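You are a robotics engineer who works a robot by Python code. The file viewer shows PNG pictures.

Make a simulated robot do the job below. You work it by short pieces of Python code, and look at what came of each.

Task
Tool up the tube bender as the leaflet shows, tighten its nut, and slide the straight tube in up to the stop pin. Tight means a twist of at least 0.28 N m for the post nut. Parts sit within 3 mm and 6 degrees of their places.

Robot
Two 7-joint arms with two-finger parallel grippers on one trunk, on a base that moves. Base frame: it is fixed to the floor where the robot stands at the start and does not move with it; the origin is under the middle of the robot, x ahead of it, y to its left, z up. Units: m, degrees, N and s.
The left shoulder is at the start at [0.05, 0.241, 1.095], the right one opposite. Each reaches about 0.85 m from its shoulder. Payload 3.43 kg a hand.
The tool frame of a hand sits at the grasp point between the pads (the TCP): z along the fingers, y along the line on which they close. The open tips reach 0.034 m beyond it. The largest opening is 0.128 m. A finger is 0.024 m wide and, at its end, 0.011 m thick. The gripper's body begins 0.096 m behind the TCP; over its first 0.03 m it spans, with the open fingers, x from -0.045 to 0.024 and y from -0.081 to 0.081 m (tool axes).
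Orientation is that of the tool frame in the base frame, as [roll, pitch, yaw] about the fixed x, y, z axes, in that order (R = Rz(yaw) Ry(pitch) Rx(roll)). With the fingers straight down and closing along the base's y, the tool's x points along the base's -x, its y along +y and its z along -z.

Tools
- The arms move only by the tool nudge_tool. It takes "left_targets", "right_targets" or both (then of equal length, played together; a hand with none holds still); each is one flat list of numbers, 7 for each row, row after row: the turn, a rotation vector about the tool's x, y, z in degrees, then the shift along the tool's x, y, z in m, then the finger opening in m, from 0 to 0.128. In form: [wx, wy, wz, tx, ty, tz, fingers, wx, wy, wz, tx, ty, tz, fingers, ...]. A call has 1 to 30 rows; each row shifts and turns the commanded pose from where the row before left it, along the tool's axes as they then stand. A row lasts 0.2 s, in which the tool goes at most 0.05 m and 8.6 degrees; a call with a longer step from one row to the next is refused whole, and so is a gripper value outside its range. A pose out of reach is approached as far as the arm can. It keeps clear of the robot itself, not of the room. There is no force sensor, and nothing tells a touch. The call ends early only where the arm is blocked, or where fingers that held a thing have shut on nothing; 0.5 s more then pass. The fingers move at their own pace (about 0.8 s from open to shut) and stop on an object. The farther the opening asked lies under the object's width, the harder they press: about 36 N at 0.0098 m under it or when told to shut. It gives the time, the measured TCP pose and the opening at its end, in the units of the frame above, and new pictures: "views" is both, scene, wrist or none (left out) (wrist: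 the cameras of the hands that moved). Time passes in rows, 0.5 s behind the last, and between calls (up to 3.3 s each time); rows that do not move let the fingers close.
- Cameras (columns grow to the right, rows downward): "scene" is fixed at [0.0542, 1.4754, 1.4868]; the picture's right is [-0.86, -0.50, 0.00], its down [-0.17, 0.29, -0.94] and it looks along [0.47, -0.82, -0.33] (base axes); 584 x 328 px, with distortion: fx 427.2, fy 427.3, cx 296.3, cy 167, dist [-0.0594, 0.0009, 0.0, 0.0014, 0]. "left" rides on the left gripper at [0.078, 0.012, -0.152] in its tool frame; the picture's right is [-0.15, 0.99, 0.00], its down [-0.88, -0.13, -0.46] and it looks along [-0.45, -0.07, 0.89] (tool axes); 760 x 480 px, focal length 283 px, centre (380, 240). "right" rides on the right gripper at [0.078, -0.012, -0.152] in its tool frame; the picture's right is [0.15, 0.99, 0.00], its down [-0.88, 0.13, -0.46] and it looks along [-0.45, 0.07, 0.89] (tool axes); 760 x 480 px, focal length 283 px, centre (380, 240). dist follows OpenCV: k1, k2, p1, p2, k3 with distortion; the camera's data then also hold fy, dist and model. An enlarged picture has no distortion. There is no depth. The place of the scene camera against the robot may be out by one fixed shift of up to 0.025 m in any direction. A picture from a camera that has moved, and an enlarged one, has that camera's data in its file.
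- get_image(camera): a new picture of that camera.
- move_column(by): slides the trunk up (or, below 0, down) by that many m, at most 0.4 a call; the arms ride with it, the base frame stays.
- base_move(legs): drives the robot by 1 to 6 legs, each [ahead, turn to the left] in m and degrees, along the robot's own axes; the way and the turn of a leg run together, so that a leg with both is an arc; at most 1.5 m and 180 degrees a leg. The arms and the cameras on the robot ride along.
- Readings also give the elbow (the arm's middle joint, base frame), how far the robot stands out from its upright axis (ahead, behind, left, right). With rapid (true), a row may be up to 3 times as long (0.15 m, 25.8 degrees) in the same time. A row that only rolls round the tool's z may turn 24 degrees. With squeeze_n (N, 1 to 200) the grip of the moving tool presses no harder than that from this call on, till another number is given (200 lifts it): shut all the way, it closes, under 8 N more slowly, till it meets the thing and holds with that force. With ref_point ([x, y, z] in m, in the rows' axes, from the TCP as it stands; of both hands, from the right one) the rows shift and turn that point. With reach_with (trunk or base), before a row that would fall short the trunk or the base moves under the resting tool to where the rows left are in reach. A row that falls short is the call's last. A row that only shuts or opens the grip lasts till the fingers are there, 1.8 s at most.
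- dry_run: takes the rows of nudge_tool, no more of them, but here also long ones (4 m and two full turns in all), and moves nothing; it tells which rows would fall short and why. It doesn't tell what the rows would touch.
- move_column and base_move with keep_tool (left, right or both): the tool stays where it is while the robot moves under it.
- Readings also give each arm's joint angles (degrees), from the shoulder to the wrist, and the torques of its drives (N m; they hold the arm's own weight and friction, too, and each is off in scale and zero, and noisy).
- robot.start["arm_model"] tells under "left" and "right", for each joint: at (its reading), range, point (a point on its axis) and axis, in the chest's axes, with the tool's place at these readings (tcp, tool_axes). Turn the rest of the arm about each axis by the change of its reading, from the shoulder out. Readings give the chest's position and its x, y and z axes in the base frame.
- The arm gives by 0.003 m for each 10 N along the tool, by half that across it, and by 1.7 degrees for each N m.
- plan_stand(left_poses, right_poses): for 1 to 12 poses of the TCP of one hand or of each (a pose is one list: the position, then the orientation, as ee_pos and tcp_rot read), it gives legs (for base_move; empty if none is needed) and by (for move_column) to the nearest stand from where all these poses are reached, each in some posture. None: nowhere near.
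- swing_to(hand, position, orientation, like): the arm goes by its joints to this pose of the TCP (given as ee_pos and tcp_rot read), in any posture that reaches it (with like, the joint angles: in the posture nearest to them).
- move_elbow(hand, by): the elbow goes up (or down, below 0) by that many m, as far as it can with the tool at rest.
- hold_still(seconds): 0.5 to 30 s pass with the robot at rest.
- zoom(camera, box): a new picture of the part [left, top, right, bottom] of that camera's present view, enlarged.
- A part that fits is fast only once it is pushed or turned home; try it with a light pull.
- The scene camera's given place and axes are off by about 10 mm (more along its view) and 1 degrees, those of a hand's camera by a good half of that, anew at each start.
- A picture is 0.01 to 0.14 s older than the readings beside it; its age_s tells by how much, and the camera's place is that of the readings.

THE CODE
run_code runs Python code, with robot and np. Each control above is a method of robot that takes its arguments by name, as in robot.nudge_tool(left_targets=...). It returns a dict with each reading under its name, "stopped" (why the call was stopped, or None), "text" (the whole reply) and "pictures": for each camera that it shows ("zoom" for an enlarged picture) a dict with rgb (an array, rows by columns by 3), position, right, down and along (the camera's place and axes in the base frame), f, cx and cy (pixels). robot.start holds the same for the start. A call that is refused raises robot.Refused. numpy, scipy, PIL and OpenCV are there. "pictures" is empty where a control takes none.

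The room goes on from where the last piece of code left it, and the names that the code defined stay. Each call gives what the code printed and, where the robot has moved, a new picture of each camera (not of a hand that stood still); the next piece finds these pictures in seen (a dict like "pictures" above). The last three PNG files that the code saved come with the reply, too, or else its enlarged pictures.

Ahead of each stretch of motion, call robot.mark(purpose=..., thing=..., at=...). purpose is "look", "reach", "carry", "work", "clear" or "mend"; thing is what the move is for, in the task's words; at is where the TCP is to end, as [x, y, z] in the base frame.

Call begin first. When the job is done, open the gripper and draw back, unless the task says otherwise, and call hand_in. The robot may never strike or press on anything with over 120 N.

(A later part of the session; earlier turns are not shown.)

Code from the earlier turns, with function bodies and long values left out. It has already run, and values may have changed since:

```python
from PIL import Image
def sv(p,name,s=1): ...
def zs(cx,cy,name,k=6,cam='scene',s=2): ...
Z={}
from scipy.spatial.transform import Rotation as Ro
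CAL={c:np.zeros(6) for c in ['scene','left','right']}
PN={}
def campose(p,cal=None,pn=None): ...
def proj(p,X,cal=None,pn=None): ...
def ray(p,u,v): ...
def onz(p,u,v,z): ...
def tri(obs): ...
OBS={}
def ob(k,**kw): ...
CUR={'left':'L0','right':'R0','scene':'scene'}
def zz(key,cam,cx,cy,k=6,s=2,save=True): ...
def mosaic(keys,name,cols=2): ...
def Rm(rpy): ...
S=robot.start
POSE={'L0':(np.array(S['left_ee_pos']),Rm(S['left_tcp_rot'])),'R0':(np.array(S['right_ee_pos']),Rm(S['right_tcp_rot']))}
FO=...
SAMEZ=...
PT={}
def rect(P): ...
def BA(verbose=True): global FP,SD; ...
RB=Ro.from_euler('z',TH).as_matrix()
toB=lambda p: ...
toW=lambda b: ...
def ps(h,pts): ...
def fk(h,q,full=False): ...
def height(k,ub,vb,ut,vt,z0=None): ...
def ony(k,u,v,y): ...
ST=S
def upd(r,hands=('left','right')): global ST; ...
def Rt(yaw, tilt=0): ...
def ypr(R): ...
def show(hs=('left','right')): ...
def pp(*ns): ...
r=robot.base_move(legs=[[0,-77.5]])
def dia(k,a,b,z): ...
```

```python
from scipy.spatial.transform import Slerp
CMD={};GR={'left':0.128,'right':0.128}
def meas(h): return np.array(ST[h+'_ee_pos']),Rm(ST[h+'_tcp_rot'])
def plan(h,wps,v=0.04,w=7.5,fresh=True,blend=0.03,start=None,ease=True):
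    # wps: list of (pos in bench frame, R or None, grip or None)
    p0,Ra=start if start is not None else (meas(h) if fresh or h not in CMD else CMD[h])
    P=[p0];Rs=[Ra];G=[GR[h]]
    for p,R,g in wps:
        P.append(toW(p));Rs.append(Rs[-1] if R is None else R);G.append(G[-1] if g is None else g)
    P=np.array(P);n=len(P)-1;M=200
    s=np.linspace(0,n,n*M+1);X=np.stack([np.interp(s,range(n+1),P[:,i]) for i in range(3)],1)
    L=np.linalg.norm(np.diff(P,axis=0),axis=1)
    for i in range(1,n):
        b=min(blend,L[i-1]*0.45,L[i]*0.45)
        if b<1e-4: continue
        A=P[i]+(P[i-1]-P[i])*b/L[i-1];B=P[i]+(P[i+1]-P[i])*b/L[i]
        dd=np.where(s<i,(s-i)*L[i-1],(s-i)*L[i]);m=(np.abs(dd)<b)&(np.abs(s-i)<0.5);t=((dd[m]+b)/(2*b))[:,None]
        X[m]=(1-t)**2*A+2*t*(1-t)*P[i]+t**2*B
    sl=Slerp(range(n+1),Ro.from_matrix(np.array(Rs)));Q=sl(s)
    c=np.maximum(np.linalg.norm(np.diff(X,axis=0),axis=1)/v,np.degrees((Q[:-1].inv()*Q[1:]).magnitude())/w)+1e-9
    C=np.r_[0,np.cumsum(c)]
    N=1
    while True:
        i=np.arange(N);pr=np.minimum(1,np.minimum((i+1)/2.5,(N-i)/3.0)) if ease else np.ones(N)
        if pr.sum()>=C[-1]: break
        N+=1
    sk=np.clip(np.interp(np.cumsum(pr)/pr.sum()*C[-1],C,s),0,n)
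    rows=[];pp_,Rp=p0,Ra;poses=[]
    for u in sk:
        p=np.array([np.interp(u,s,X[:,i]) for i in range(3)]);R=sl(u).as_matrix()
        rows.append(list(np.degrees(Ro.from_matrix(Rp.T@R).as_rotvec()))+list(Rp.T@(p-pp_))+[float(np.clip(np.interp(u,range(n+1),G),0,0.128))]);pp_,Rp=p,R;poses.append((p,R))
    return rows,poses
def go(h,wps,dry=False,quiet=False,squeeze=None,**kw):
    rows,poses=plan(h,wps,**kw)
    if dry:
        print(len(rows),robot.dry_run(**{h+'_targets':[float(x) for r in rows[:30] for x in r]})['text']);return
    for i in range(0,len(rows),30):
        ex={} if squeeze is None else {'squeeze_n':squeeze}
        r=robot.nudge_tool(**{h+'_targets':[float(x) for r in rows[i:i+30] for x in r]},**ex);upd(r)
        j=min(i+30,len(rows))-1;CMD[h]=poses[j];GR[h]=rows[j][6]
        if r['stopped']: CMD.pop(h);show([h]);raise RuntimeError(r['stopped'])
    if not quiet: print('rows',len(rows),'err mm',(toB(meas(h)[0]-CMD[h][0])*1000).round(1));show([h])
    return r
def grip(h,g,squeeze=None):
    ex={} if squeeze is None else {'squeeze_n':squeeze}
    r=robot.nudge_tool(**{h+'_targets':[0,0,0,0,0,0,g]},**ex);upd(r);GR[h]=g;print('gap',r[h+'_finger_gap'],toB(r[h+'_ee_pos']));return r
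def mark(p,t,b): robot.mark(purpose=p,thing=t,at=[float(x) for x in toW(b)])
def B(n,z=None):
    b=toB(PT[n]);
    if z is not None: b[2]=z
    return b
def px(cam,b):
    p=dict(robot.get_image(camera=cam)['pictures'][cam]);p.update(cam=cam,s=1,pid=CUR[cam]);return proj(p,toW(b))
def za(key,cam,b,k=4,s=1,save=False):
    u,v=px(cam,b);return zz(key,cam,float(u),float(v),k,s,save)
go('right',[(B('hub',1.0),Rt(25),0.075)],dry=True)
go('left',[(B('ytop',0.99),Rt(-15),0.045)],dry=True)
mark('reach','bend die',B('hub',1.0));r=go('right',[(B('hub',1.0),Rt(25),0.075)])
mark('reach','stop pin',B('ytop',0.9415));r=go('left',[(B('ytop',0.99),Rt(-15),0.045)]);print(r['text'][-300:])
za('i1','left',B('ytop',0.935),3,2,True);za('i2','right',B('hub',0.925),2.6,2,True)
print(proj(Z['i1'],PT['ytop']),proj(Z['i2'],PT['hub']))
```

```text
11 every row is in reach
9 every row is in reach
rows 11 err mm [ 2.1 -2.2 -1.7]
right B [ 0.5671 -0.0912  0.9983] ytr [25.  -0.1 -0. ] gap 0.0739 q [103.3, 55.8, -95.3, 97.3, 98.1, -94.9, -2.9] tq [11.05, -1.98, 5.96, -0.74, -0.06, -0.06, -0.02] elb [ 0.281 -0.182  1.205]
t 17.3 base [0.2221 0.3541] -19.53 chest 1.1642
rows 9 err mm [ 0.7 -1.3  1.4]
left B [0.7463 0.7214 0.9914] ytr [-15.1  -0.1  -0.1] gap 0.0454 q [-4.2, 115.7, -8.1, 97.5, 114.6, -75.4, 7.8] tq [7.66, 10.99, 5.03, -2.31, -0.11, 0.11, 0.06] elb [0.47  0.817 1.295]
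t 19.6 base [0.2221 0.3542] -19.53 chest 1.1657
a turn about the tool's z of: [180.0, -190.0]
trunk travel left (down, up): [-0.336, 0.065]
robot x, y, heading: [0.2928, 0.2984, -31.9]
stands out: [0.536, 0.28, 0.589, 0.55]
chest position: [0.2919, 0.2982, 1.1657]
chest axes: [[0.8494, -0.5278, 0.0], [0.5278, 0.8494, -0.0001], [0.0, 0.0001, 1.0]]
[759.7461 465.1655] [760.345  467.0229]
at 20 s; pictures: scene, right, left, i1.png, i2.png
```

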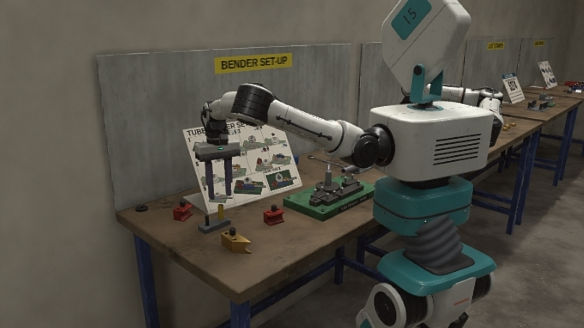

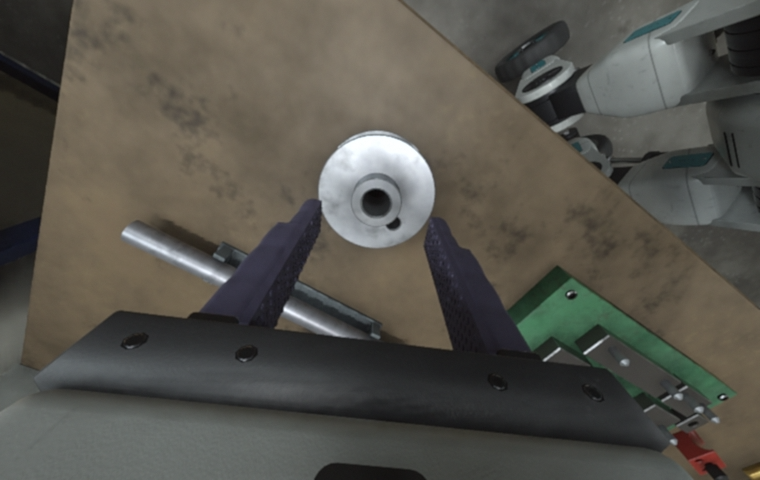

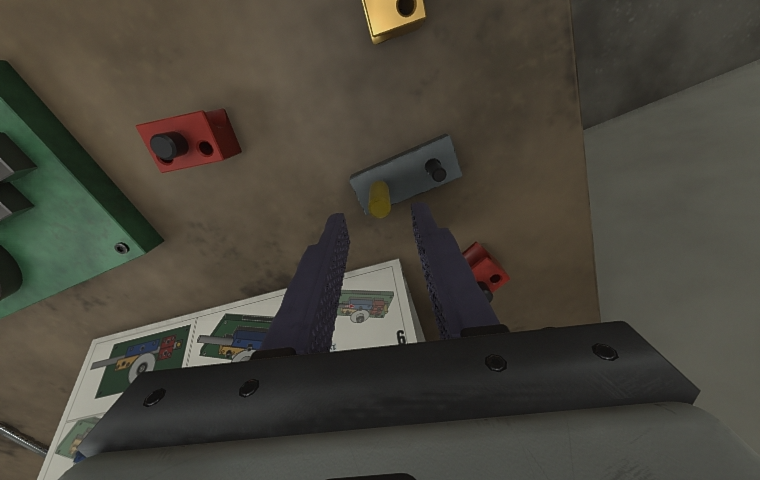

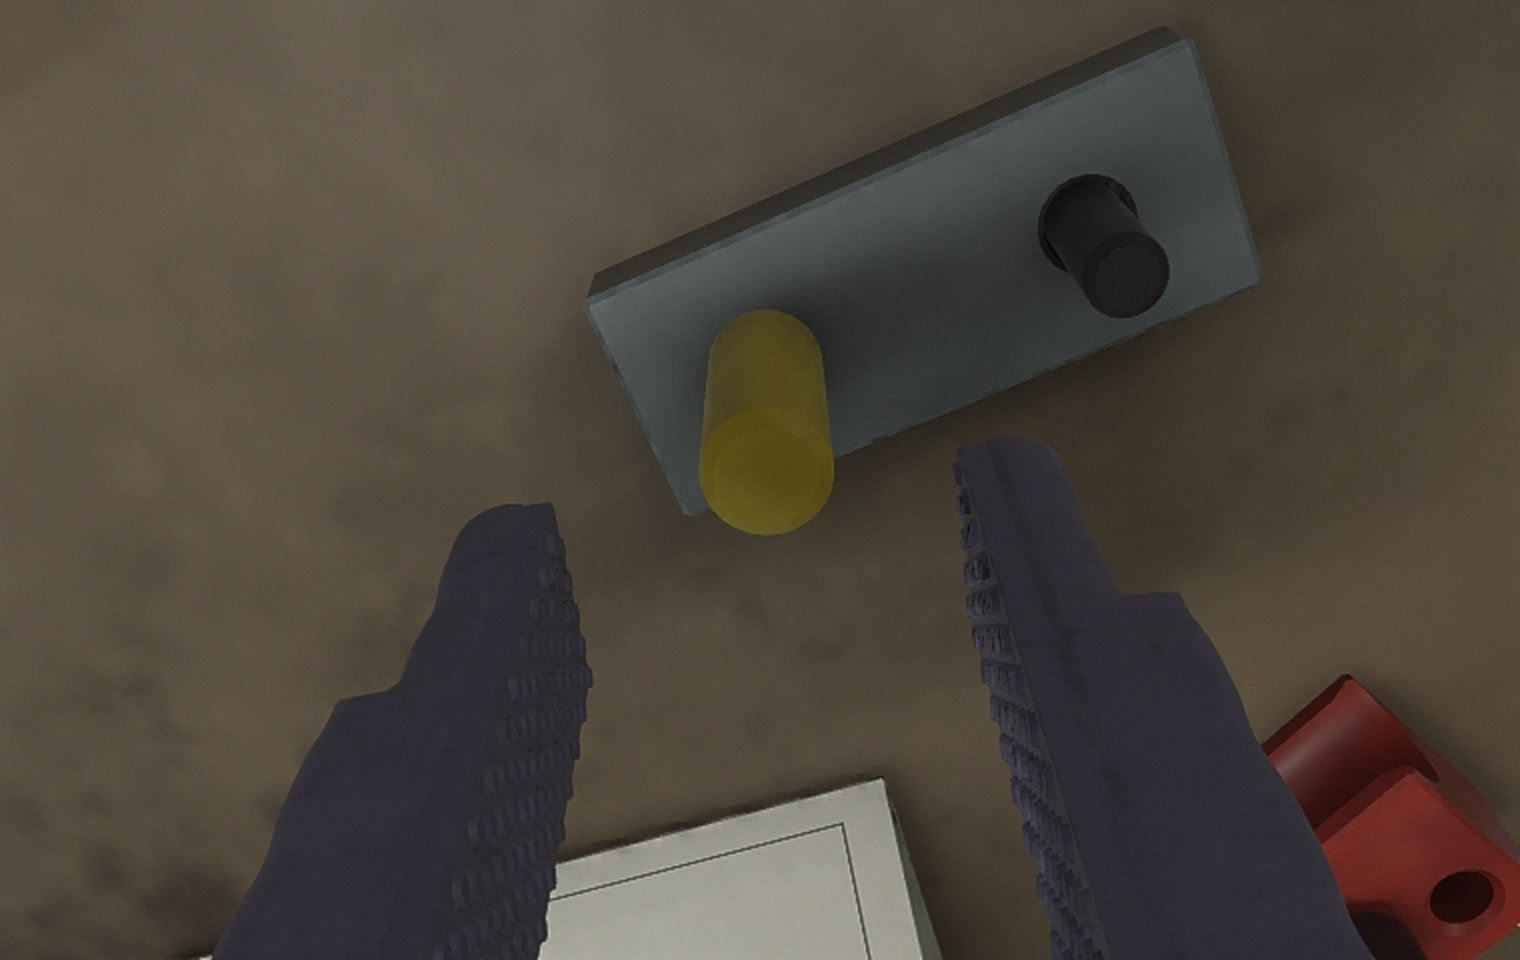

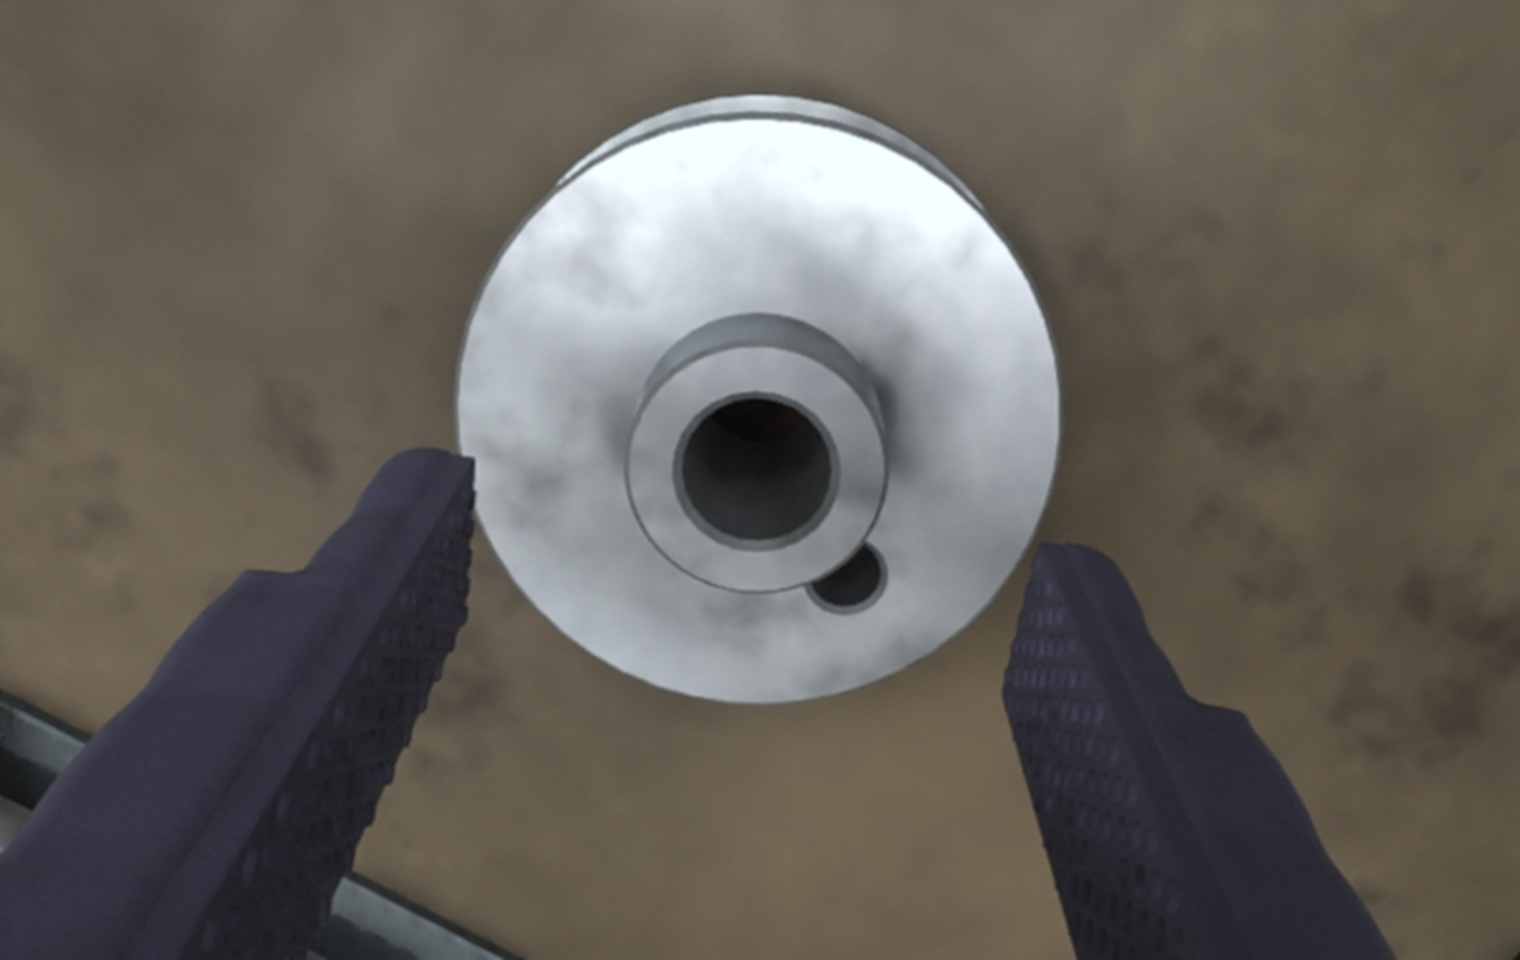

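```python
print(r['text'])
g=robot.get_image(camera='left');print(g.keys(),g['text'])
for h,ks in [('left',['l1','g5','h2','i1']),('right',['r1','g1','h1','i2'])]:
    for k in ks:
        p,R=POSE[Z[k]['pid']];Rc,tc=campose(Z[k],np.zeros(6),np.zeros(6));print(k,R.T@(tc-p),Ro.from_matrix(R.T@Rc).as_euler('xyz',degrees=True).round(2))
for h in ['left','right']:
  for s_ in (S,ST):
    P,T=fk(h,s_[h+'_joint angles']);A=np.array(s_['chest axes']).T;print(h,(A@P+s_['chest position']-s_[h+'_ee_pos'])*1000)
print(toB(onz('i1',767,478,.9295)),toB(onz('i1',1128,281,.9094)),toB(onz('i1',1087,226,.8772)),toB(onz('i2',757,474,.9185)),toB(onz('i2',846,577,.898)))
```

```text
time_s: 19.6
left_ee_pos: [0.8835, 0.5448, 0.9914]
left_tcp_rot: [-179.9, -0.1, 152.5]
left_finger_gap: 0.0454
left_joint angles: [-4.2, 115.7, -8.1, 97.5, 114.6, -75.4, 7.8]
left_joint torques: [7.66, 10.99, 5.03, -2.31, -0.11, 0.11, 0.06]
left_elbow: [0.6344, 0.6976, 1.2954]
right_ee_pos: [0.5346, -0.2089, 0.9979]
right_tcp_rot: [-180.0, -0.1, -167.4]
right_finger_gap: 0.0739
right_joint angles: [103.3, 55.7, -95.3, 97.3, 98.1, -94.8, -2.8]
right_joint torques: [10.34, -1.45, 6.28, -1.48, 0.02, 0.03, -0.08]
right_elbow: [0.2319, -0.242, 1.2068]
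left joints allow a turn about the tool's z of: [180.0, -190.0]
trunk travel left (down, up): [-0.336, 0.065]
robot x, y, heading: [0.2928, 0.2984, -31.9]
stands out: [0.536, 0.28, 0.589, 0.55]
chest position: [0.2919, 0.2982, 1.1657]
chest axes: [[0.8494, -0.5278, 0.0], [0.5278, 0.8494, -0.0001], [0.0, 0.0001, 1.0]]
dict_keys(['stopped', 'text', 'taken', 'pictures']) taken
l1 [ 0.0781  0.0113 -0.1526] [-27.09   0.04  98.29]
g5 [ 0.0765  0.0134 -0.1541] [-27.15   0.01  98.22]
h2 [ 0.0746  0.0124 -0.152 ] [-27.01  -0.05  98.35]
i1 [ 0.0767  0.013  -0.1528] [-27.16   0.04  98.41]
r1 [ 0.0781 -0.0112 -0.153 ] [-27.16  -0.09  81.47]
g1 [ 0.0783 -0.0119 -0.1518] [-27.21   0.14  81.6 ]
h1 [ 0.0785 -0.0117 -0.1519] [-27.18  -0.04  81.63]
i2 [ 0.0786 -0.0106 -0.1546] [-27.02  -0.03  81.67]
left [-0.7699  0.7524  0.4728]
left [0.0629 1.1112 0.2258]
right [0.1879 1.1197 0.8059]
right [-0.9082  0.1285  1.412 ]
[0.7477 0.7228 0.9295] [0.748  0.777  0.9094] [0.7477 0.777  0.8772] [ 0.5663 -0.0888  0.9185] [ 0.5799 -0.0604  0.898 ]
at 20 s; pictures: none, as the robot has not moved
```

```python
za('i3','left',B('ytop',0.935),3,2,False);za('i4','right',B('hub',0.925),2.6,2,False)
for a_,b_ in [('i1','i3'),('i2','i4')]:
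    print(Z[a_]['position'],Z[b_]['position'],seen[Z[a_]['cam']]['position'],Z[a_]['along'],Z[b_]['along'],Z[a_]['cx'],Z[b_]['cx'],Z[a_]['cy'],Z[b_]['cy'])
import cv2
def match(a_,b_,u,v,r=30):
    A=Z[a_]['rgb'];Bm=Z[b_]['rgb'];u=int(u/Z[a_]['s']);v=int(v/Z[a_]['s']);m=cv2.matchTemplate(Bm,A[v-r:v+r,u-r:u+r],cv2.TM_CCOEFF_NORMED);j=np.unravel_index(m.argmax(),m.shape);return j[1]+r-u,j[0]+r-v
print(match('i1','i3',767,478),match('i2','i4',757,474))
for i in range(3): print(robot.get_image(camera='left')['pictures']['left']['position'])
```

```text
[0.8218 0.5919 1.1443] [0.8218 0.5919 1.1443] [0.8218 0.5919 1.1443] [ 0.3679 -0.2679 -0.8904] [ 0.3679 -0.2679 -0.8904] 384.9 384.9 332.7 332.7
[ 0.4605 -0.2363  1.1526] [ 0.4605 -0.2363  1.1526] [ 0.4605 -0.2363  1.1526] [ 0.423   0.1615 -0.8917] [ 0.423   0.1615 -0.8917] 387.9 387.9 331.3 331.3
(np.int64(0), np.int64(0)) (np.int64(0), np.int64(0))
[0.8218 0.5919 1.1443]
[0.8218 0.5919 1.1443]
[0.8218 0.5919 1.1443]
at 20 s; pictures: 059_zoom.png, 061_zoom.png
```

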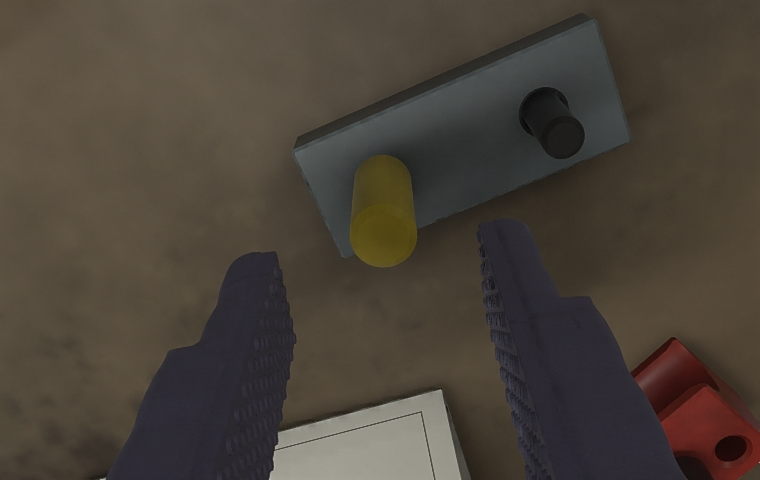

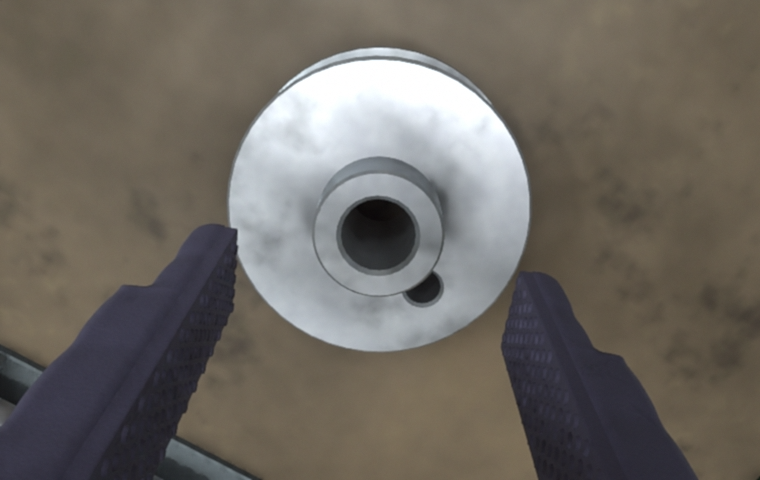

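```python
MT={'left':np.array([0.0776,0.0116,-0.1524]),'right':np.array([0.0776,-0.0116,-0.1524])}
MR={'left':Rm([-27.12,0,98.38]),'right':Rm([-27.12,0,81.62])}
def nompose(p):
    Rc,tc=campose0(p);R=Rc@MR[p['cam']].T;return tc-R@MT[p['cam']],R
def campose0(p):
    if '_R' not in p:
        R=np.stack([p['right'],p['down'],p['along']],1);U,_,Vt=np.linalg.svd(R);p['_R']=U@Vt
    return p['_R'],p['position']
def toolpose(p,pn=None):
    if '_T' not in p:
        t,R=nompose(p);t2,R2=POSE[p['pid']];p['_T']=((t+t2)/2,Ro.from_matrix(np.array([R,R2])).mean().as_matrix())
    t,R=p['_T'];pn=PN.get(p['pid'],np.zeros(6)) if pn is None else pn
    return t+pn[3:],Ro.from_rotvec(pn[:3]).as_matrix()@R
def campose(p,cal=None,pn=None):
    cal=CAL[p['cam']] if cal is None else cal
    if p['cam']=='scene': R,t=campose0(p)
    else:
        t,R=toolpose(p,pn);t=t+R@MT[p['cam']];R=R@MR[p['cam']]
    return R@Ro.from_rotvec(cal[:3]).as_matrix(),t+R@cal[3:]
_zz=zz
def zz(key,cam,*a,**k):
    z=_zz(key,cam,*a,**k);reg(z);return z
REG={}
def reg(z):
    if z['cam']=='scene': return
    if z['pid'] not in REG: REG[z['pid']]=toolpose(z,np.zeros(6));POSE[z['pid']]=REG[z['pid']]
    z['_T']=REG[z['pid']]
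for z in Z.values(): reg(z)
FO+=[('i1',Z['i1']['pid'],1,-1,.0454,552,502),('i1',Z['i1']['pid'],1,1,.0454,958,447),('i2',Z['i2']['pid'],1,-1,.0739,474,457),('i2',Z['i2']['pid'],1,1,.0739,1039,543),('i2',Z['i2']['pid'],-1,1,.0739,1003,694)]
from scipy.ndimage import map_coordinates,gaussian_filter
from PIL import ImageDraw
def ortho(key,c,half,n=400):
    p=Z[key];g=(np.arange(n)+0.5-n/2)*2*half/n
    A,L=np.meshgrid(c[0]-g,c[1]-g,indexing='ij');X=np.stack([A,L,np.full_like(A,c[2])],-1)@RB.T
    uv=(proj(p,X)/p['s']-0.5).astype(np.float32);return cv2.remap(p['rgb'],uv[...,0],uv[...,1],cv2.INTER_CUBIC)
TILES=[]
def fitc(key,c,r,name=None,sr=0.003,dr=0.0005,arc=(0,360),sign=0,gain=1.0):
    c=np.array(c,float);half=r+sr+0.003;n=300;res=2*half/n;O=ortho(key,c,half,n);I=gaussian_filter(np.sqrt(O.astype(float)),(1.5,1.5,0)).sum(2)
    gy,gx=np.gradient(I);th=np.radians(np.arange(arc[0],arc[1],4.));dy,dx=-np.cos(th),-np.sin(th)
    def sc(oa,ol,rr):
        yy=(n/2-0.5-oa/res)[...,None]+dy*(rr/res)[...,None];xx=(n/2-0.5-ol/res)[...,None]+dx*(rr/res)[...,None]
        g=map_coordinates(gy,[yy,xx],order=1)*dy+map_coordinates(gx,[yy,xx],order=1)*dx
        g=np.abs(g) if sign==0 else np.maximum(g*sign,0)
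        return np.sqrt(g).mean(-1)
    b=np.array([0,0,r])
    for w,wr,m in [(sr,dr,31),(sr/10,dr/3,9)]:
        G=np.meshgrid(b[0]+np.linspace(-w,w,m),b[1]+np.linspace(-w,w,m),b[2]+np.linspace(-wr,wr,7),indexing='ij');s_=sc(*G);j=s_.argmax();b=np.array([g.ravel()[j] for g in G])
    out=c+[b[0],b[1],0];im=Image.fromarray((255*(O/max(O.max(),1))**0.7).astype(np.uint8));d=ImageDraw.Draw(im)
    for t in th[::3]:
        x,y=n/2-(b[1]+b[2]*np.sin(t))/res,n/2-(b[0]+b[2]*np.cos(t))/res;d.ellipse([x-1.5,y-1.5,x+.5,y+.5],fill=(0,255,255))
    d.text((2,2),f'{key} {name} r={b[2]*1000:.2f}',fill=(255,255,0));TILES.append(im)
    if name: ob(key,**{name:tuple(proj(Z[key],toW(out)))})
    print(key,name,out,'d',(b[:2]*1000).round(2),'r',round(b[2]*1000,2));return out
def tiles(name='t.png'):
    n=len(TILES);c=min(n,4);M=Image.new('RGB',(300*c,300*((n+c-1)//c)))
    for i,t in enumerate(TILES): M.paste(t,(300*(i%c),300*(i//c)))
    M.save(name);TILES.clear()
def meas(h):
    pid=CUR[h];t,R=POSE[pid];pn=PN.get(pid,np.zeros(6));return t+pn[3:],Ro.from_rotvec(pn[:3]).as_matrix()@R
ob('i1',ytop=(767,478),btop=(1128,281),r2hL=(1463,903))
za('i5','left',B('sBL'),6);fitc('i5',B('sBL'),0.0045,'sBL')
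za('i6','left',B('r1k',.91),5);fitc('i6',B('r1k'),0.007,'r1k');fitc('i6',B('r1hL'),0.0075,'r1hL')
fitc('i2',B('hub'),0.014,'hub');fitc('i2',B('dhole'),0.008,'dhole')
za('i7','right',B('bL'),4.5);fitc('i7',B('bR'),0.002,'bR',sign=-1);fitc('i7',B('bL'),0.002,'bL',sign=-1);fitc('i7',B('fL'),0.002,'fL',sign=-1)
tiles();BA();pp('ytop','btop','hub','dhole','hstop','hdrive','stud','bR','fL');print({k:(v*1000).round(1) for k,v in PN.items()});print(toB(meas('left')[0]),toB(meas('right')[0]))
```

```text
i5 sBL [0.6964 0.4645 0.8933] d [0.05 0.2 ] r 4.83
i6 r1k [0.6403 0.5897 0.9195] d [-0.2  -0.13] r 7.56
i6 r1hL [0.6521 0.6059 0.8977] d [ 0.   -0.72] r 7.06
i2 hub [ 0.5668 -0.0891  0.9185] d [ 1.8  -0.13] r 13.83
i2 dhole [ 0.5804 -0.0607  0.898 ] d [1.4  0.48] r 7.78
i7 bR [0.5641 0.2346 0.9317] d [0.6 0.6] r 1.44
i7 bL [0.5642 0.3362 0.9317] d [0.72 2.  ] r 1.44
i7 fL [0.563  0.4099 0.9317] d [-0.4 -3.3] r 2.67
cost 41.6 n 205 FP [-0.0002  0.001  -0.0001]
scene [ 0.58 -0.42 -0.86] [-3.4 13.5 -5. ] sd [0.05 0.05 0.04] [1.1 1.3 1.1]
left [-0.35  0.54 -0.12] [-1.7 -4.8  0.5] sd [0.07 0.05 0.05] [0.3 0.5 0.9]
right [ 0.68 -0.02 -0.48] [ 4.1 -1.5  0.5] sd [0.07 0.06 0.05] [0.3 0.5 0.9]
[('i7', 'fL', array([1.6, 4.5])), ('fl1', 'fing', array([ 1.3, -5.8]))]
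ytop [0.7458 0.7226 0.9305] [0.5 0.4 1.1]
btop [0.746  0.7765 0.9106] [0.5 0.4 1.1]
hub [ 0.5662 -0.0889  0.9188] [0.5 0.5 1. ]
dhole [ 0.5797 -0.0607  0.8986] [0.5 0.4 1. ]
hstop [0.5915 0.4454 0.9104] [0.4 0.4 1. ]
hdrive [0.6781 0.3093 0.9105] [0.5 0.6 1. ]
stud [0.6466 0.3096 0.9913] [0.4 0.5 1. ]
bR [0.5638 0.2345 0.9326] [0.4 0.4 1. ]
fL [0.5636 0.4134 0.9324] [0.4 0.4 1. ]
{'L0': array([-0. ,  0.1,  0.2, -0. ,  0.1,  0. ]), 'R0': array([-0. ,  0. ,  0.6, -0.1,  0.1,  0.1]), 'L2': array([ 0.1,  0.2,  0.2, -0. ,  0.1, -0. ]), 'R2': array([-0.8, -0. ,  0.5,  0.1, -0.1,  0.1]), 'L3': array([-0. , -0.5, -0.8,  0.1, -0.5, -0.1]), 'R3': array([-0. , -0.4, -0.3,  0.4,  0.1,  0. ]), 'L5': array([-0.4,  0.3,  0.8, -0.2,  0.3,  0.1]), 'R5': array([ 0.4, -0. , -0.9, -0. , -0.1, -0.1])}
[0.7467 0.7222 0.9917] [ 0.5662 -0.0895  0.9988]
at 20 s; pictures: t.png
```

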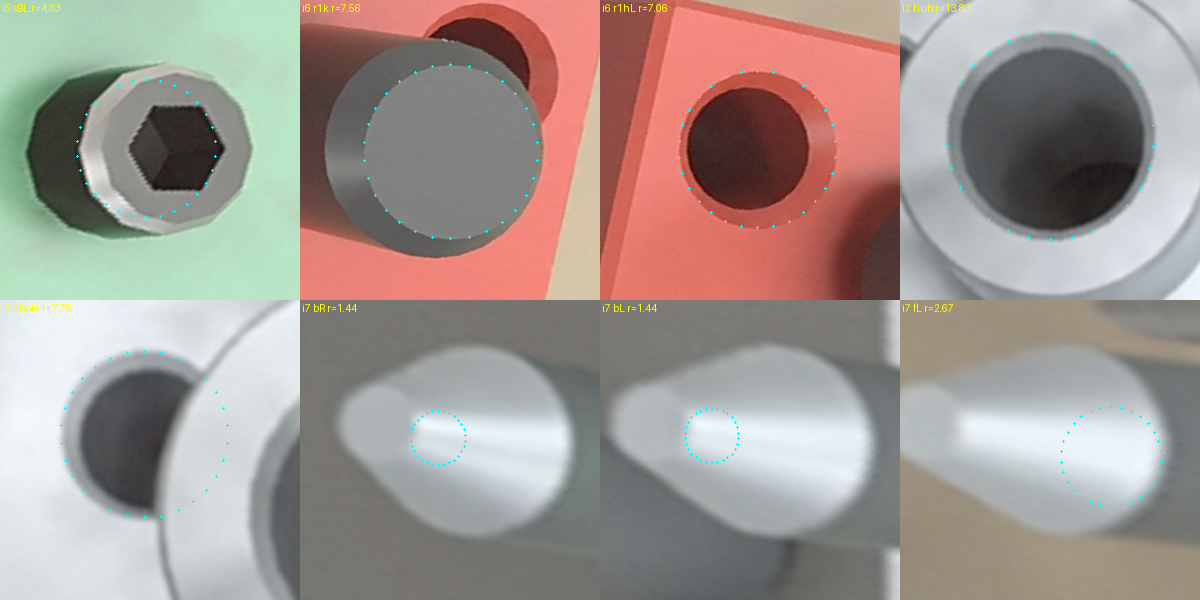

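```python
def shiftob(key,n,da,dl):
    k,u,v=[o for o in OBS[n] if o[0]==key][0];X=onz(k,u,v,PT[n][2])+toW([da/1000,dl/1000,0]);ob(key,**{n:tuple(proj(Z[key],X))})
shiftob('i5','sBL',0,-2.1);shiftob('i7','bR',1.33-.6,3.95-.6);shiftob('i7','bL',1.5-.72,5.3-2);shiftob('i7','fL',1.6+.4,6.7+3.3)
BA();pp('ytop','btop','hub','dhole','hstop','hdrive','stud','bR','fL','tFL');print({k:(v*1000).round(1) for k,v in PN.items()});print(toB(meas('left')[0]),toB(meas('right')[0]))
```

```text
cost 38.1 n 205 FP [-0.0002  0.0009 -0.0001]
scene [ 0.59 -0.4  -0.89] [-4.1 13.9 -4.9] sd [0.05 0.05 0.04] [1.1 1.3 1.1]
left [-0.34  0.53 -0.1 ] [-1.7 -4.8  1.1] sd [0.07 0.05 0.05] [0.3 0.5 0.9]
right [ 0.77 -0.14 -0.51] [ 4.6 -1.2  1. ] sd [0.07 0.06 0.05] [0.3 0.5 0.9]
[('g2', 'r1k', array([0.7, 4.1])), ('fl1', 'fing', array([ 1.4, -5.8]))]
ytop [0.7459 0.7224 0.9301] [0.5 0.4 1.1]
btop [0.7461 0.7763 0.9102] [0.5 0.4 1.1]
hub [ 0.566  -0.0892  0.9189] [0.5 0.5 1. ]
dhole [ 0.5796 -0.061   0.8986] [0.5 0.4 1. ]
hstop [0.5916 0.445  0.9102] [0.4 0.4 1. ]
hdrive [0.6781 0.309  0.9103] [0.5 0.6 1. ]
stud [0.6466 0.3093 0.9912] [0.4 0.5 1. ]
bR [0.5638 0.2342 0.9324] [0.4 0.4 1. ]
fL [0.5636 0.4132 0.9325] [0.4 0.4 1. ]
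tFL [0.4271 0.9145 0.8619] [0.8 0.8 1. ]
{'L0': array([-0.4, -0.1, -0. , -0. ,  0.1,  0.1]), 'R0': array([ 0.5, -0.4,  0.4, -0. ,  0.2,  0.3]), 'L2': array([ 0. ,  0.1,  0.1,  0. ,  0. , -0. ]), 'R2': array([-0.5,  0.2,  0.4, -0. , -0. ,  0.1]), 'L3': array([-0.4, -0.3, -0.8,  0.1, -0.5,  0. ]), 'R3': array([ 0.4, -0.9, -0.5,  0.5,  0.1,  0.2]), 'L5': array([ 0.4,  0.1,  1. , -0.2,  0.2, -0.2]), 'R5': array([-1.2,  0.3, -0.3, -0.1, -0.1, -0.5])}
[0.7467 0.7221 0.9915] [ 0.5661 -0.0896  0.9984]
at 20 s; pictures: none, as the robot has not moved
```

```python
ZT=0.8620;ZP=0.9102
go('left',[(B('ytop',0.942),Rt(-15),0.032)],v=0.025)
grip('left',0.0)
def intool(key,b):
    t,R=toolpose(Z[key]);return R.T@(toW(b)-t)
za('j1','left',B('ytop',.915),3,1,True);c=fitc('j1',B('ytop'),0.007);print(intool('j1',c),toB(meas('left')[0]));tiles()
```

```text
rows 4 err mm [ 1.3  0.8 -1.9]
left B [0.7471 0.7232 0.9401] ytr [-15.1  -0.1   0. ] gap 0.0315 q [-9.0, 111.9, -8.6, 98.7, 109.9, -69.9, 9.6] tq [8.04, 12.25, 5.15, -1.75, -0.01, 0.05, 0.1] elb [0.48  0.825 1.272]
t 21.1 base [0.2221 0.3541] -19.53 chest 1.1657
gap 0.017 [0.7471 0.7232 0.9402]
j1 None [0.7468 0.723  0.9301] d [0.87 0.6 ] r 6.94
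[0.0006 0.     0.0101] [0.7474 0.7228 0.9403]
at 22 s; pictures: scene, left, j1.png, t.png
```

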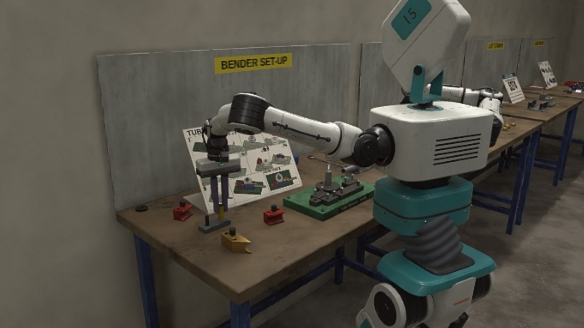

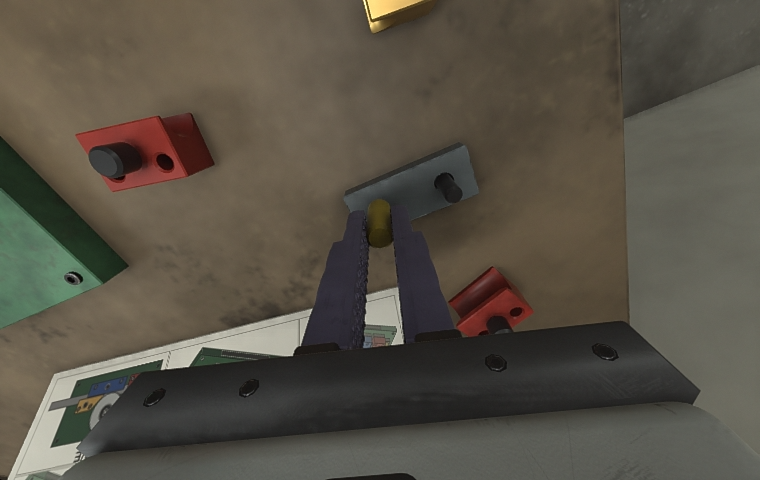

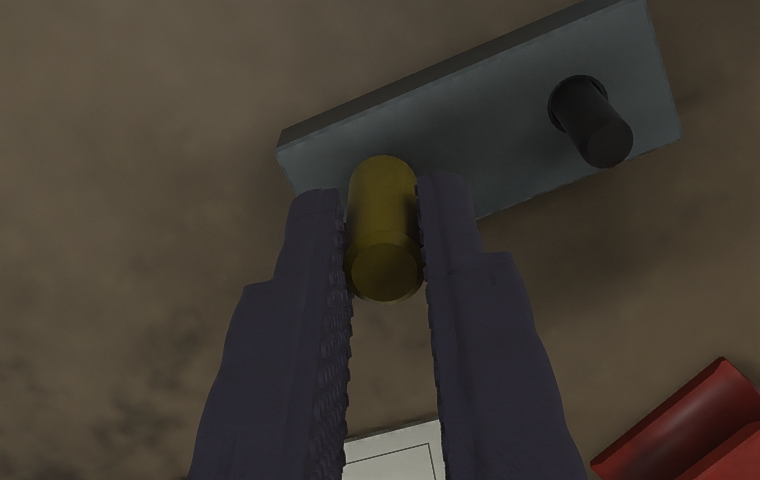

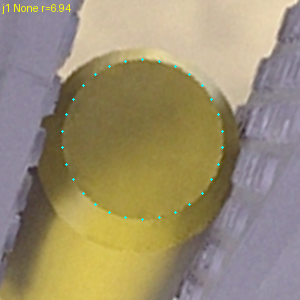

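```python
def cur(h): return toB(meas(h)[0])
def cmdB(h): return toB(CMD[h][0])
UP=np.array([0,0,1.])
mark('carry','stop pin',B('hstop',0.970))
p=cur('left');w=[(p+UP*0.075,None,None),(B('hstop',1.03),Rt(-15),None),(B('hstop',0.997)+[0.0006,0,0],None,None)]
go('left',w,dry=True)
go('left',w)
za('j2','left',B('hstop'),2.5,2,True);za('j3','scene',B('hstop',.93),6,2,True)
```

```text
13 every row is in reach
STOPPED stopped in row 4 (left hand): the held thing left the tool; the commanded pose is now the measured one
left B [0.7257 0.6841 1.016 ] ytr [-15.1  -0.1   0.1] gap 0.0 q [-1.0, 118.9, -6.2, 104.7, 116.7, -76.8, 14.5] tq [6.58, 10.3, 5.52, -2.93, 0.03, -0.01, 0.01] elb [0.463 0.815 1.314]
t 23.0 base [0.2221 0.3542] -19.53 chest 1.1657
Traceback (most recent call last):
  File "code24", line 8, in <module>
    go('left',w)
    ~~^^^^^^^^^^
  File "code18", line 42, in go
    if r['stopped']: CMD.pop(h);show([h]);raise RuntimeError(r['stopped'])
                                          ^^^^^^^^^^^^^^^^^^^^^^^^^^^^^^^^
RuntimeError: stopped in row 4 (left hand): the held thing left the tool; the commanded pose is now the measured one
at 23 s; pictures: scene, left
```

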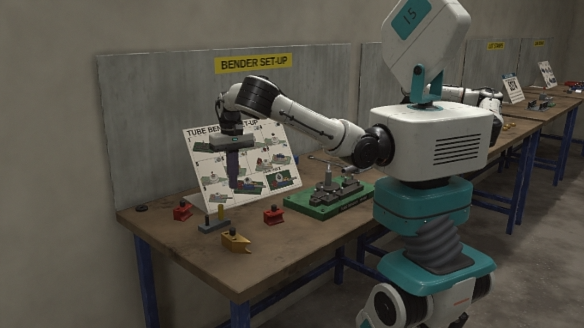

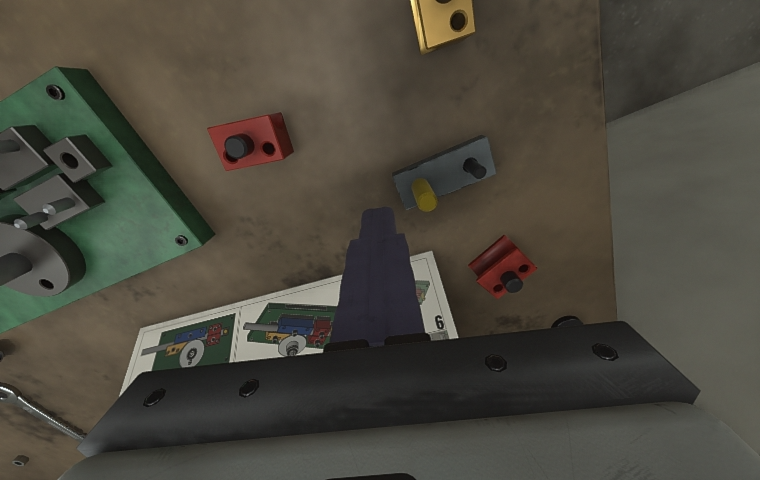

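```python
print(ST['text'])
za('j2','left',B('ytop',.9)+[0,.02,0],4,1);za('j3','scene',B('ytop',.90)+[0,.02,0],6,1.3);mosaic(['j2','j3'],'m.png')
fitc('j2',B('ytop'),0.007);fitc('j2',B('btop'),0.004);za('j4','left',B('hstop'),4);fitc('j4',B('hstop'),0.0075);tiles()
print(proj(Z['j3'],PT['ytop']),proj(Z['j3'],PT['btop']))
```

```text
time_s: 23.0
left_ee_pos: [0.8554, 0.5128, 1.016]
left_tcp_rot: [179.9, -0.1, 152.5]
left_finger_gap: 0.0
left_joint angles: [-1.0, 118.9, -6.2, 104.7, 116.7, -76.8, 14.5]
left_joint torques: [6.58, 10.3, 5.52, -2.93, 0.03, -0.01, 0.01]
left_elbow: [0.6263, 0.6968, 1.3138]
right_ee_pos: [0.5348, -0.2088, 0.9978]
right_tcp_rot: [-180.0, -0.1, -167.4]
right_finger_gap: 0.0739
right_joint angles: [103.3, 55.7, -95.3, 97.3, 98.1, -94.8, -2.8]
right_joint torques: [10.67, -1.35, 6.27, -0.92, -0.02, 0.04, -0.05]
right_elbow: [0.2319, -0.242, 1.2068]
left joints allow a turn about the tool's z of: [190.0, -180.0]
trunk travel left (down, up): [-0.336, 0.065]
robot x, y, heading: [0.2928, 0.2984, -31.9]
stands out: [0.536, 0.28, 0.579, 0.55]
chest position: [0.2921, 0.2984, 1.1657]
chest axes: [[0.8494, -0.5278, -0.0001], [0.5278, 0.8494, -0.0003], [0.0002, 0.0002, 1.0]]
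stopped in row 4 (left hand): the held thing left the tool; the commanded pose is now the measured one
j2 None [0.7469 0.7216 0.9301] d [ 1.05 -0.75] r 7.61
j2 None [0.7464 0.7769 0.9102] d [0.38 0.65] r 4.67
j4 None [0.592  0.4458 0.9102] d [0.4 0.8] r 7.39
[420.4587 127.9437] [313.2751 212.6007]
at 23 s; pictures: m.png, t.png
```

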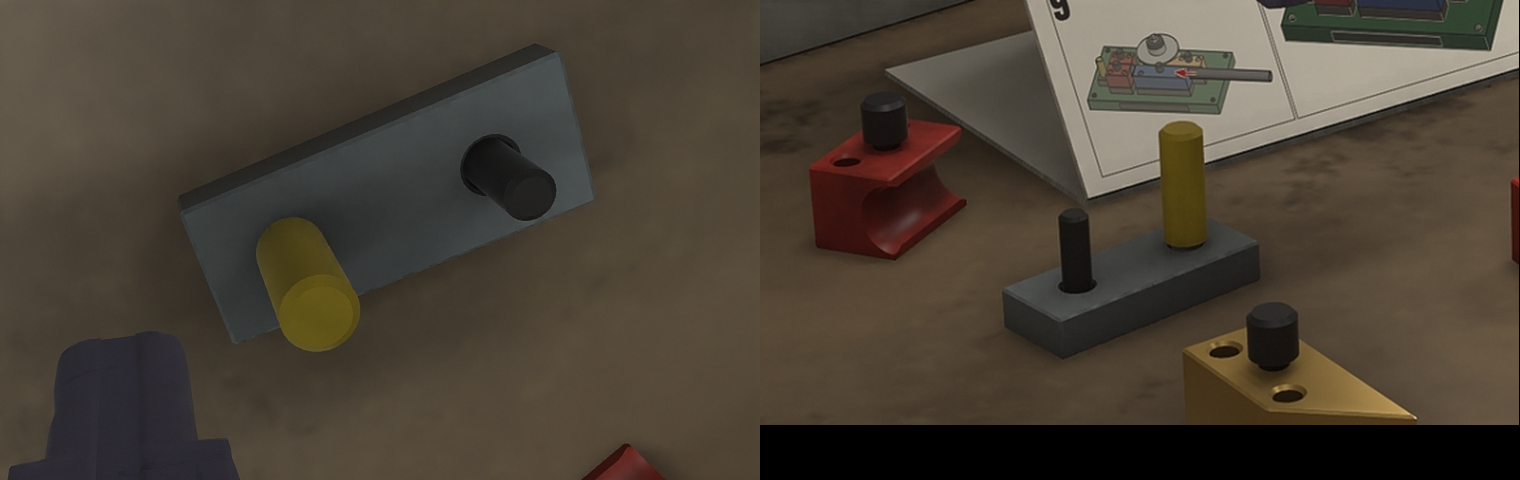

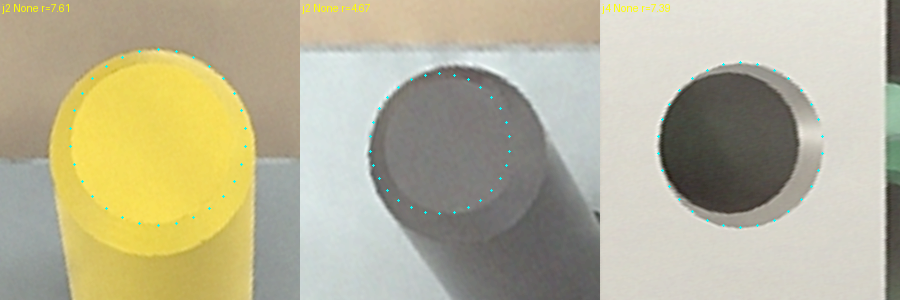

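```python
mark('mend','stop pin',B('ytop',0.938))
GR['left']=0.034
go('left',[(B('ytop',0.985),Rt(-15),0.034),(B('ytop',0.938),Rt(-15),0.034)],v=0.02,blend=0.015)
za('j1','left',B('ytop',.915),3,1,True);c=fitc('j1',B('ytop'),0.007,dr=.0002);print(intool('j1',c),cur('left'));fitc('j1',B('btop'),0.004,dr=.0002);tiles()
def wrench(h,tq0,r=None):
    r=ST if r is None else r
    P,T,pts,axs=fk(h,r[h+'_joint angles'],True);J=np.cross(axs,P-pts)
    d=np.array(r[h+'_joint torques'])-tq0;W=np.array([1,1,1.5,1.5,6,6,6])
    F=np.linalg.lstsq(J*W[:,None],d*W,rcond=None)[0];return toB(np.array(r['chest axes']).T@F).round(1)
def tq(h): return np.array(ST[h+'_joint torques'])
```

```text
rows 7 err mm [-1.   0.4 -1.1]
left B [0.7449 0.7228 0.9369] ytr [-15.1  -0.1   0.1] gap 0.0341 q [-8.4, 111.6, -9.4, 99.1, 109.5, -69.7, 9.8] tq [7.81, 11.53, 5.3, -1.73, -0.08, 0.03, -0.01] elb [0.478 0.824 1.272]
t 24.8 base [0.2221 0.3541] -19.53 chest 1.1658
j1 None [0.7457 0.7231 0.9301] d [-0.2   0.72] r 6.93
[-0.0008  0.0001  0.0075] [0.7449 0.7232 0.9376]
j1 None [0.7467 0.7761 0.9102] d [ 0.6  -0.13] r 4.27
at 25 s; pictures: scene, left, j1.png, t.png
```

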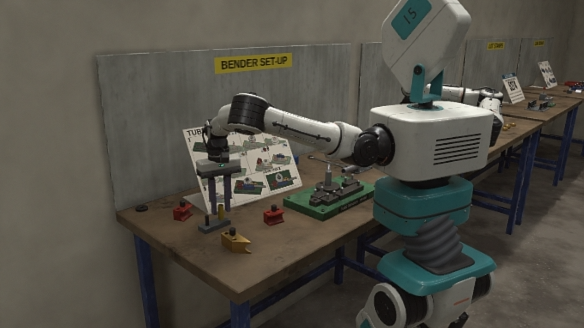

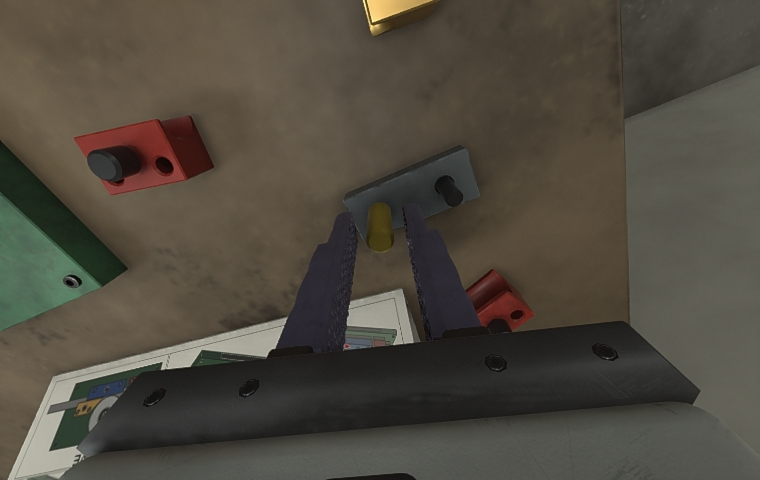

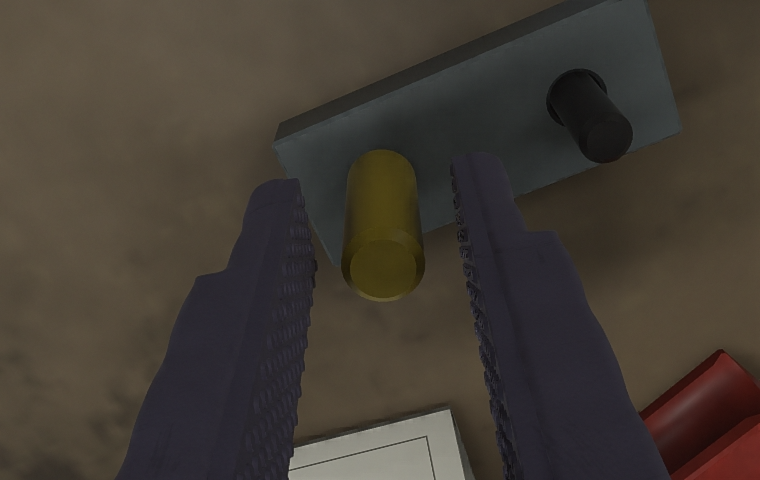

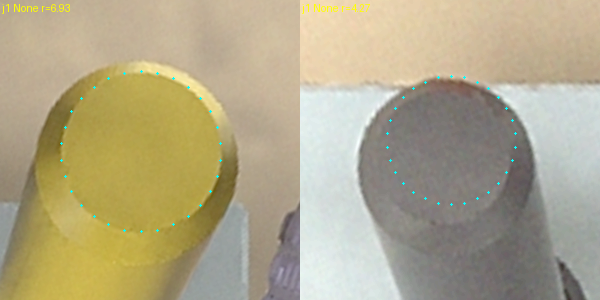

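```python
t0=tq('left');grip('left',0.0);print(wrench('left',t0))
def rel(h,d,R=None,g=None,**kw):
    return go(h,[(cmdB(h)+np.array(d,float),R,g)],fresh=False,**kw)
mark('carry','stop pin',B('hstop',0.968))
rel('left',[0,0,0.010],v=0.004);print(wrench('left',t0))
za('j2','left',B('ytop',.92),3,1);za('j3','scene',B('ytop',.90)+[0,.02,0],6,1.3);mosaic(['j2','j3'],'m.png')
```

```text
gap 0.0171 [0.7449 0.7228 0.937 ]
[ 0.2  0.  -0.3]
rows 5 err mm [-0.3  1.7  0.2]
left B [0.7456 0.7241 0.9482] ytr [-15.1  -0.1  -0. ] gap 0.0171 q [-7.3, 112.1, -9.3, 99.0, 110.2, -70.9, 9.5] tq [8.52, 12.51, 5.28, -2.13, -0.07, -0.03, 0.12] elb [0.479 0.824 1.276]
t 27.0 base [0.2221 0.3541] -19.53 chest 1.1657
[-0.2  0.3  1.7]
at 27 s; pictures: scene, left, m.png
```

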